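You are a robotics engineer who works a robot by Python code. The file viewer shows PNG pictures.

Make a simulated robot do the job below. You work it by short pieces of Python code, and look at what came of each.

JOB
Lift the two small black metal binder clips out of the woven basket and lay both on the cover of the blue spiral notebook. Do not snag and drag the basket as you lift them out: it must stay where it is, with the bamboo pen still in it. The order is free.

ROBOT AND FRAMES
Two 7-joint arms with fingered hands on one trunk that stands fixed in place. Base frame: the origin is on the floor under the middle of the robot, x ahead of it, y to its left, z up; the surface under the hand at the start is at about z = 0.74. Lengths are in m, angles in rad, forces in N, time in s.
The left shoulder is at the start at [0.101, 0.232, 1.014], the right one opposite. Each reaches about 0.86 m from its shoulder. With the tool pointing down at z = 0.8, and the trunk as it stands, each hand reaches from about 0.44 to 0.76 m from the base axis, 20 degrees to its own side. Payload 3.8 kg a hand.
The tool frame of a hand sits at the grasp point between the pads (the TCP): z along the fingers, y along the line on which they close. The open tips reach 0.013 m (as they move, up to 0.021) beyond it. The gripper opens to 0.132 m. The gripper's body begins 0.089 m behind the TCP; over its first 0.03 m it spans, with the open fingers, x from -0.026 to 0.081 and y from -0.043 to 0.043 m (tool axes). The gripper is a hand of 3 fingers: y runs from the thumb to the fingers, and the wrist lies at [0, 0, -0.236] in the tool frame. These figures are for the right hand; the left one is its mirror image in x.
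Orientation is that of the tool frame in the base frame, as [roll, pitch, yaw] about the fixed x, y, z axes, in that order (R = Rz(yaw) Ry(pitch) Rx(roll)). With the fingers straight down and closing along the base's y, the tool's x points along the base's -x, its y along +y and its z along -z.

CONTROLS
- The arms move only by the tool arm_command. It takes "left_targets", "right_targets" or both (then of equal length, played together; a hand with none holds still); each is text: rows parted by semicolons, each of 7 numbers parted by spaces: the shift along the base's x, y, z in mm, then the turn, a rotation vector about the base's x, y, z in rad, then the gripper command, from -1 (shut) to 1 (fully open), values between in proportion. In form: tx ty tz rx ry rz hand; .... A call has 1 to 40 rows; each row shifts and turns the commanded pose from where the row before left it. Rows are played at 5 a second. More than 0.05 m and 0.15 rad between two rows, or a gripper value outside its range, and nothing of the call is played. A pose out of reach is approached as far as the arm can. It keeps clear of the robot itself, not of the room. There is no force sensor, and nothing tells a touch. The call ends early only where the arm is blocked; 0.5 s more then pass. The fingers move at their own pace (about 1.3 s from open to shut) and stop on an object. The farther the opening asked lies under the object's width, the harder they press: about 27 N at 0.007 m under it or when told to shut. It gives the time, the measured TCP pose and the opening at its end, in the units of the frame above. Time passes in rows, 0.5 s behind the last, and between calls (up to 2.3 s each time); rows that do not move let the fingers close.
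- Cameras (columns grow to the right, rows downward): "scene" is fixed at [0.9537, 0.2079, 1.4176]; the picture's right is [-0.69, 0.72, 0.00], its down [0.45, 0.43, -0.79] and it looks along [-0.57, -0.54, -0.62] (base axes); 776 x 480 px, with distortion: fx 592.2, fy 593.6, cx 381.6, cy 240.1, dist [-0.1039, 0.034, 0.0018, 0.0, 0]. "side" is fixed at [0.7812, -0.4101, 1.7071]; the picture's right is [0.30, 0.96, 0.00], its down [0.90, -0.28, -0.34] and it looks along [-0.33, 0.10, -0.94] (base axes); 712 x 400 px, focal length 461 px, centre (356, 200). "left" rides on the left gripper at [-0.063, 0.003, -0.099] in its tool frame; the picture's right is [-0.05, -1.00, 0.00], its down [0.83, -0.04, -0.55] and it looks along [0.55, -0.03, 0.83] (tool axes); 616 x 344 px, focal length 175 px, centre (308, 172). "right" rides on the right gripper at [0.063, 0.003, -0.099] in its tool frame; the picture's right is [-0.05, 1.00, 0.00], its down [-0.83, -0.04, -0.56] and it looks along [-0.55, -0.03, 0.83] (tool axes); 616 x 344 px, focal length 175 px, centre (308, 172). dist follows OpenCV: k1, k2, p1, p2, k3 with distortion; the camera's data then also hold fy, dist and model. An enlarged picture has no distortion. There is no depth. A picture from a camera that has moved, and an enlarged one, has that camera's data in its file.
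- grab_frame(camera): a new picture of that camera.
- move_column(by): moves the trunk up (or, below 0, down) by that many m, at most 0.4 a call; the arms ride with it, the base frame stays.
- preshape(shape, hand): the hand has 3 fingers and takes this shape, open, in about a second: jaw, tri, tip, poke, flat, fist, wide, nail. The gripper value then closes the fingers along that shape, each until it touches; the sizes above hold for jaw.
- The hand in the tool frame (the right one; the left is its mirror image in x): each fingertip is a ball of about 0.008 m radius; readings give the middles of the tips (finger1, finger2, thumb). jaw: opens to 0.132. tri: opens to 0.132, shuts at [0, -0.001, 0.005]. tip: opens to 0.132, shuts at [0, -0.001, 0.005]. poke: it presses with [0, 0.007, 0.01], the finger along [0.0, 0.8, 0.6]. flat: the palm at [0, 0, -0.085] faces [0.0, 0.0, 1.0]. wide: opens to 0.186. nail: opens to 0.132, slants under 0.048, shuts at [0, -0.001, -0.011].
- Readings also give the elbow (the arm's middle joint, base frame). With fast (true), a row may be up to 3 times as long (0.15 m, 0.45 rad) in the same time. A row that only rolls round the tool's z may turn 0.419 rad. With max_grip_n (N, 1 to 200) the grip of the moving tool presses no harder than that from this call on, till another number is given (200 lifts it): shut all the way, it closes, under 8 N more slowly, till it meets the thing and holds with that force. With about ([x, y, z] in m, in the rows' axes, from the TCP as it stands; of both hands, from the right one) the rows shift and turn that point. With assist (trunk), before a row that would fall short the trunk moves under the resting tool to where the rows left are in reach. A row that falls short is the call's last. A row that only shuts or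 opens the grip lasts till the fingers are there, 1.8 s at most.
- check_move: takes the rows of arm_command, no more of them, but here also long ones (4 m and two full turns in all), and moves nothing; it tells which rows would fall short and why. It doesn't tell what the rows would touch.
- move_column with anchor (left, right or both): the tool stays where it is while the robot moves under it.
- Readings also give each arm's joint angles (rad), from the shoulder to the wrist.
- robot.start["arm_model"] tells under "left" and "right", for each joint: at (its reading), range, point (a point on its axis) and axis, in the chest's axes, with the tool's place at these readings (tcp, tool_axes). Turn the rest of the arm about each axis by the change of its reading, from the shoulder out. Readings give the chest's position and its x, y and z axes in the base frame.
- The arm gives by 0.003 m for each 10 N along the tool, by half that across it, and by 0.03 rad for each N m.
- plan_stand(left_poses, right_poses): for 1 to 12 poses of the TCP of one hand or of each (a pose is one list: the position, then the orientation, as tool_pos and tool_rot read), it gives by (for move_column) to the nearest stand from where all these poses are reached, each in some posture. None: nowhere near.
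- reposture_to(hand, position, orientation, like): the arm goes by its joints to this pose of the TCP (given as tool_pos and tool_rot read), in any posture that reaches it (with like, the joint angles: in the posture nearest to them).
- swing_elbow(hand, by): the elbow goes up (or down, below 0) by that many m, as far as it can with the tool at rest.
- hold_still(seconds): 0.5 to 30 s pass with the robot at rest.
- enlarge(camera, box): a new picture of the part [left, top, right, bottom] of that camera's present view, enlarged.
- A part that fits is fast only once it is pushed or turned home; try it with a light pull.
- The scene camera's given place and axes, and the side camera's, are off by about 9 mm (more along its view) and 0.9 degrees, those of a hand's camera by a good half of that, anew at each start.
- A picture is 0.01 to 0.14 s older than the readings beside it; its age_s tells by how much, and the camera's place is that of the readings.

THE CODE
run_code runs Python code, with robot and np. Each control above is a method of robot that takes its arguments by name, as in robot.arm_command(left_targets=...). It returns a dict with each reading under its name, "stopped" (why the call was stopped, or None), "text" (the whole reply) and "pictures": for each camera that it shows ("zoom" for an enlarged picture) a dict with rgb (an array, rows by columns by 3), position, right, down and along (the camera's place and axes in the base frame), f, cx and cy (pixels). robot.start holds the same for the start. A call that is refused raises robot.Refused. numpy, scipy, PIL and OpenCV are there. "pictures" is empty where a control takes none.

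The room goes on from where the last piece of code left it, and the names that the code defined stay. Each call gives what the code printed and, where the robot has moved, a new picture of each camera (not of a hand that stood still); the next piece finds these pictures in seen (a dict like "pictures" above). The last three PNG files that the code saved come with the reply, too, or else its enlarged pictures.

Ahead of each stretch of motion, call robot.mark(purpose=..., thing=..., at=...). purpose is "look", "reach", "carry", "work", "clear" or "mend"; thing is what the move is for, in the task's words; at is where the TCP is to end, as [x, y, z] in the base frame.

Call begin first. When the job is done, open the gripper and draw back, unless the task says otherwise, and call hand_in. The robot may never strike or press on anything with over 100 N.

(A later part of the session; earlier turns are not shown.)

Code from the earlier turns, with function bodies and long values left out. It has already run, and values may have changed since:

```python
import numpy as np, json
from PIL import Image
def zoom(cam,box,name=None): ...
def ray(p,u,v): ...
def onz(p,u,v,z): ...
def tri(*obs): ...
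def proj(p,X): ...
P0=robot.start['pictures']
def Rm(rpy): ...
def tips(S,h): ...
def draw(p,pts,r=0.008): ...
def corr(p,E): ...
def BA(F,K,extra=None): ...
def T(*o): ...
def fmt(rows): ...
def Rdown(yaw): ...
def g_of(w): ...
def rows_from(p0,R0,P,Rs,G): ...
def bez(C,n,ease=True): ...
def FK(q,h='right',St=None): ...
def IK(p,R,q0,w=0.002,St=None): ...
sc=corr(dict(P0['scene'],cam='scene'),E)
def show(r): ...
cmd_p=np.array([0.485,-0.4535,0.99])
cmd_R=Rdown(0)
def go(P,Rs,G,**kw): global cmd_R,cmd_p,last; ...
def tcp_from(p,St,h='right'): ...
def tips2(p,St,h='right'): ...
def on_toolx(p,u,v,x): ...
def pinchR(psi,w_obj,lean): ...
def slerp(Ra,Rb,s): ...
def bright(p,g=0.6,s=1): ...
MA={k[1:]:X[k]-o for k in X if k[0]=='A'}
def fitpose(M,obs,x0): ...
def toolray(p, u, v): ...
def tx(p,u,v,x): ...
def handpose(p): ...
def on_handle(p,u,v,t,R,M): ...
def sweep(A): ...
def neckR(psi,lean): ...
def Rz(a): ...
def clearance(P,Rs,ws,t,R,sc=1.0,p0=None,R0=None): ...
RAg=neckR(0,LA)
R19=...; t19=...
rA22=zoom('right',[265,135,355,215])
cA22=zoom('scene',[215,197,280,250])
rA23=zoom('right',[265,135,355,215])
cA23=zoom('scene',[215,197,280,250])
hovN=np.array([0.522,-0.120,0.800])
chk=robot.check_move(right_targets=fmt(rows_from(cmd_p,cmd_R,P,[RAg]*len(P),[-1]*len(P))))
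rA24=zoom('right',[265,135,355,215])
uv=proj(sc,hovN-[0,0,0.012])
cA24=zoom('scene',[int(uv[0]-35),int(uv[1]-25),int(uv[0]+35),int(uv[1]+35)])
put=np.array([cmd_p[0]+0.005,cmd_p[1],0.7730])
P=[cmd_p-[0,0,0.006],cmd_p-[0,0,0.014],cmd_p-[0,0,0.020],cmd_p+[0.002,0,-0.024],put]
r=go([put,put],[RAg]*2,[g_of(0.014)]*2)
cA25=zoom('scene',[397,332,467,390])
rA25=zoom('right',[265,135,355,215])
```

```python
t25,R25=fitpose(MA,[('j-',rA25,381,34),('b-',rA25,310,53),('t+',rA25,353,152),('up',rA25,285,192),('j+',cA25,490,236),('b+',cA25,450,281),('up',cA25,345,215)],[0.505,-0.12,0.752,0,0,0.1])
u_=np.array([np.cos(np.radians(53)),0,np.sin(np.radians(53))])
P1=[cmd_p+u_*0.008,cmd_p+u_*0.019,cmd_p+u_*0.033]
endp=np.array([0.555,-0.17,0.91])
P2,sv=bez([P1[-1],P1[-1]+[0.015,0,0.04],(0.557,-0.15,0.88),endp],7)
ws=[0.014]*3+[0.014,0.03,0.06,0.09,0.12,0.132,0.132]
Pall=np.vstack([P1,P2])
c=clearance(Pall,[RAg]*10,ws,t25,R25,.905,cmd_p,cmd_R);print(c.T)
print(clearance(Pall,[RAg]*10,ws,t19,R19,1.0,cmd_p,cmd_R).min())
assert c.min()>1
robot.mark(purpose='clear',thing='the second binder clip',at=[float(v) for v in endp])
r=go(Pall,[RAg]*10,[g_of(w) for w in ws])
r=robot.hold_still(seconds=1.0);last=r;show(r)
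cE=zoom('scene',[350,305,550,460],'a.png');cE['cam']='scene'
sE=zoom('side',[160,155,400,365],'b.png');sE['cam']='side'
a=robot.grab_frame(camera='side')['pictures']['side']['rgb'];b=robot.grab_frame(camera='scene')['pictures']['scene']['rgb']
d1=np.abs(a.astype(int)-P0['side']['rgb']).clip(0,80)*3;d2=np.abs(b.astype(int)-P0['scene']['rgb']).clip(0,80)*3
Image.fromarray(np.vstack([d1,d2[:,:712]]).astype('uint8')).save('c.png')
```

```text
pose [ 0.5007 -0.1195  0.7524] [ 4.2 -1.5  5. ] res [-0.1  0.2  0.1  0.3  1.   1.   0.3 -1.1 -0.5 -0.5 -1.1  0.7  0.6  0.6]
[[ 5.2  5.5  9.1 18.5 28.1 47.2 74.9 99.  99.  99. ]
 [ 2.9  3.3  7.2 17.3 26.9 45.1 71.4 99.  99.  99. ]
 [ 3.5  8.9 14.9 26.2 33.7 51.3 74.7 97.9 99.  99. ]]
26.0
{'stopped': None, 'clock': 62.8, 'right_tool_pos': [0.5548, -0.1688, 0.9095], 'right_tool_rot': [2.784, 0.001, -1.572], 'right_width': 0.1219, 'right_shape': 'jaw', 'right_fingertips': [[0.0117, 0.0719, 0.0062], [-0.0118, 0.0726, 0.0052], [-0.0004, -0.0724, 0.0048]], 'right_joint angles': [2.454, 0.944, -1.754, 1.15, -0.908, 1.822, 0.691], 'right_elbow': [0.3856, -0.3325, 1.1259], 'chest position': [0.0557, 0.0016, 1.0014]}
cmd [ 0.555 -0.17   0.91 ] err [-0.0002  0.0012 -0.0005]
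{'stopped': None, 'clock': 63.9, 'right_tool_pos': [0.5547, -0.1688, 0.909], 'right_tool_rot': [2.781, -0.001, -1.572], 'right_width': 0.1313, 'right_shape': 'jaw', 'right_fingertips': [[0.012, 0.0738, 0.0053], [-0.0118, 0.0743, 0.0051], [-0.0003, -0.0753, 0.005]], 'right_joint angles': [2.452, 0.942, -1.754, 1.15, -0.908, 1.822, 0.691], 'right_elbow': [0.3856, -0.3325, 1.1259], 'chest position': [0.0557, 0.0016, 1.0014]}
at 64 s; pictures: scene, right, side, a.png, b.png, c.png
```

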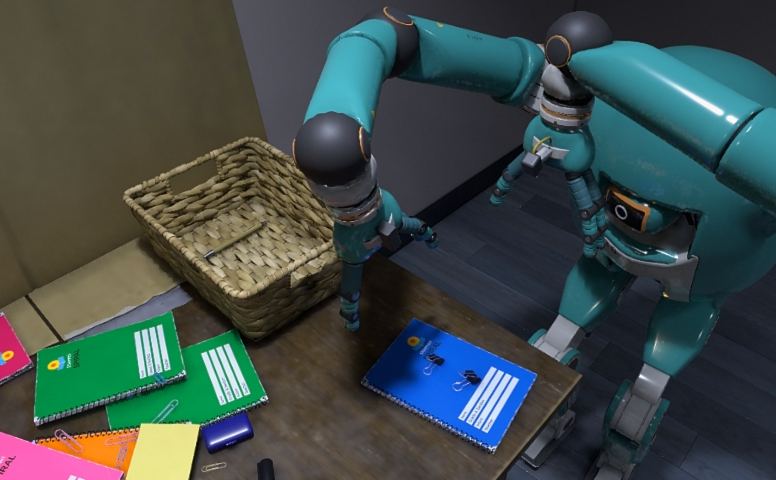

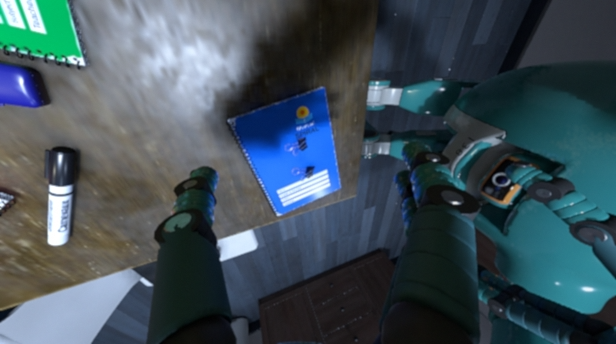

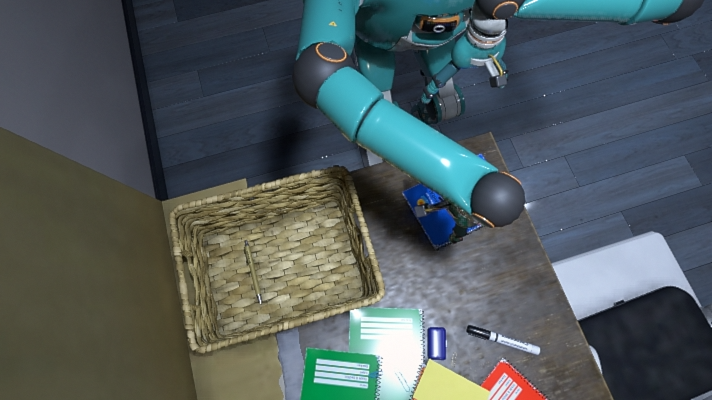

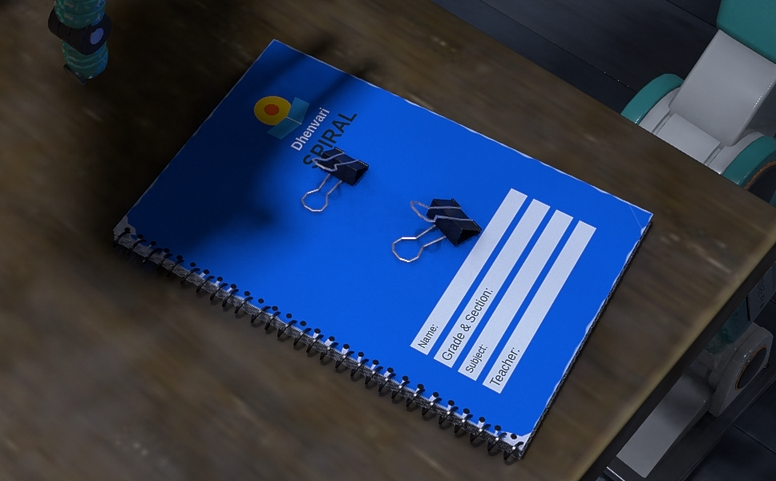

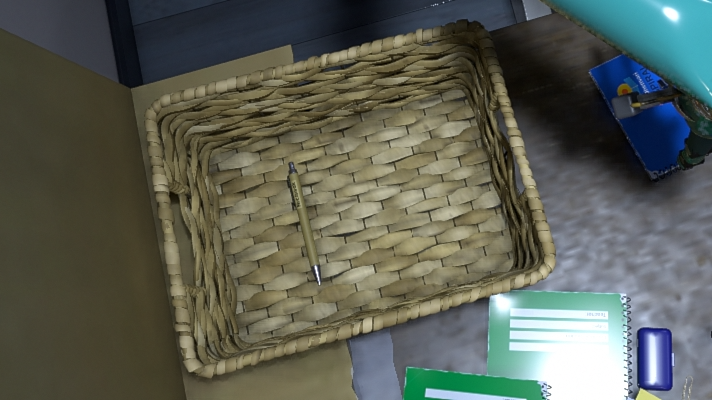

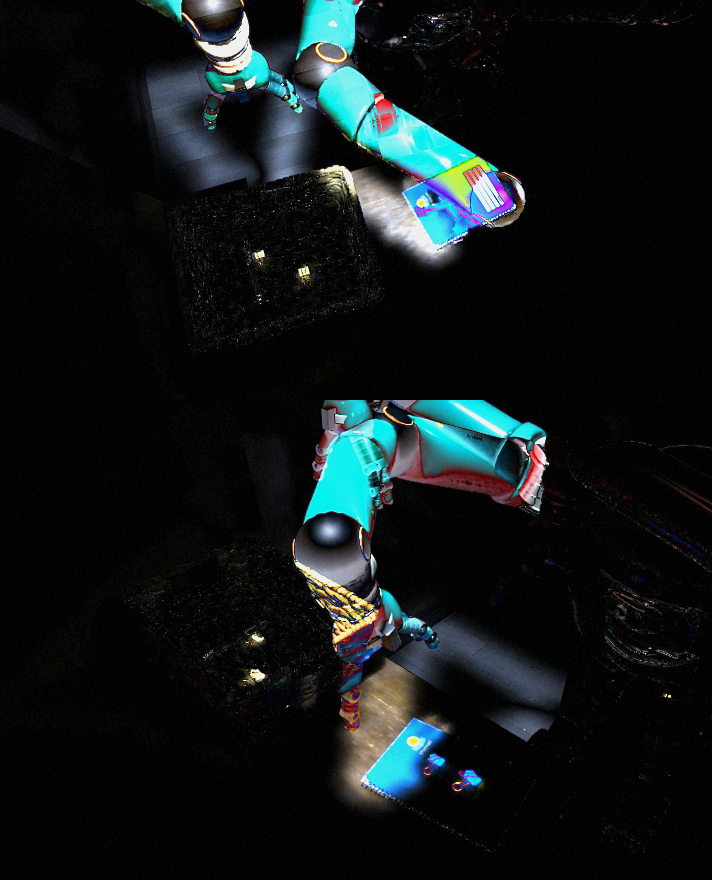

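Request:
hand_in()

```text
Handed in.
```

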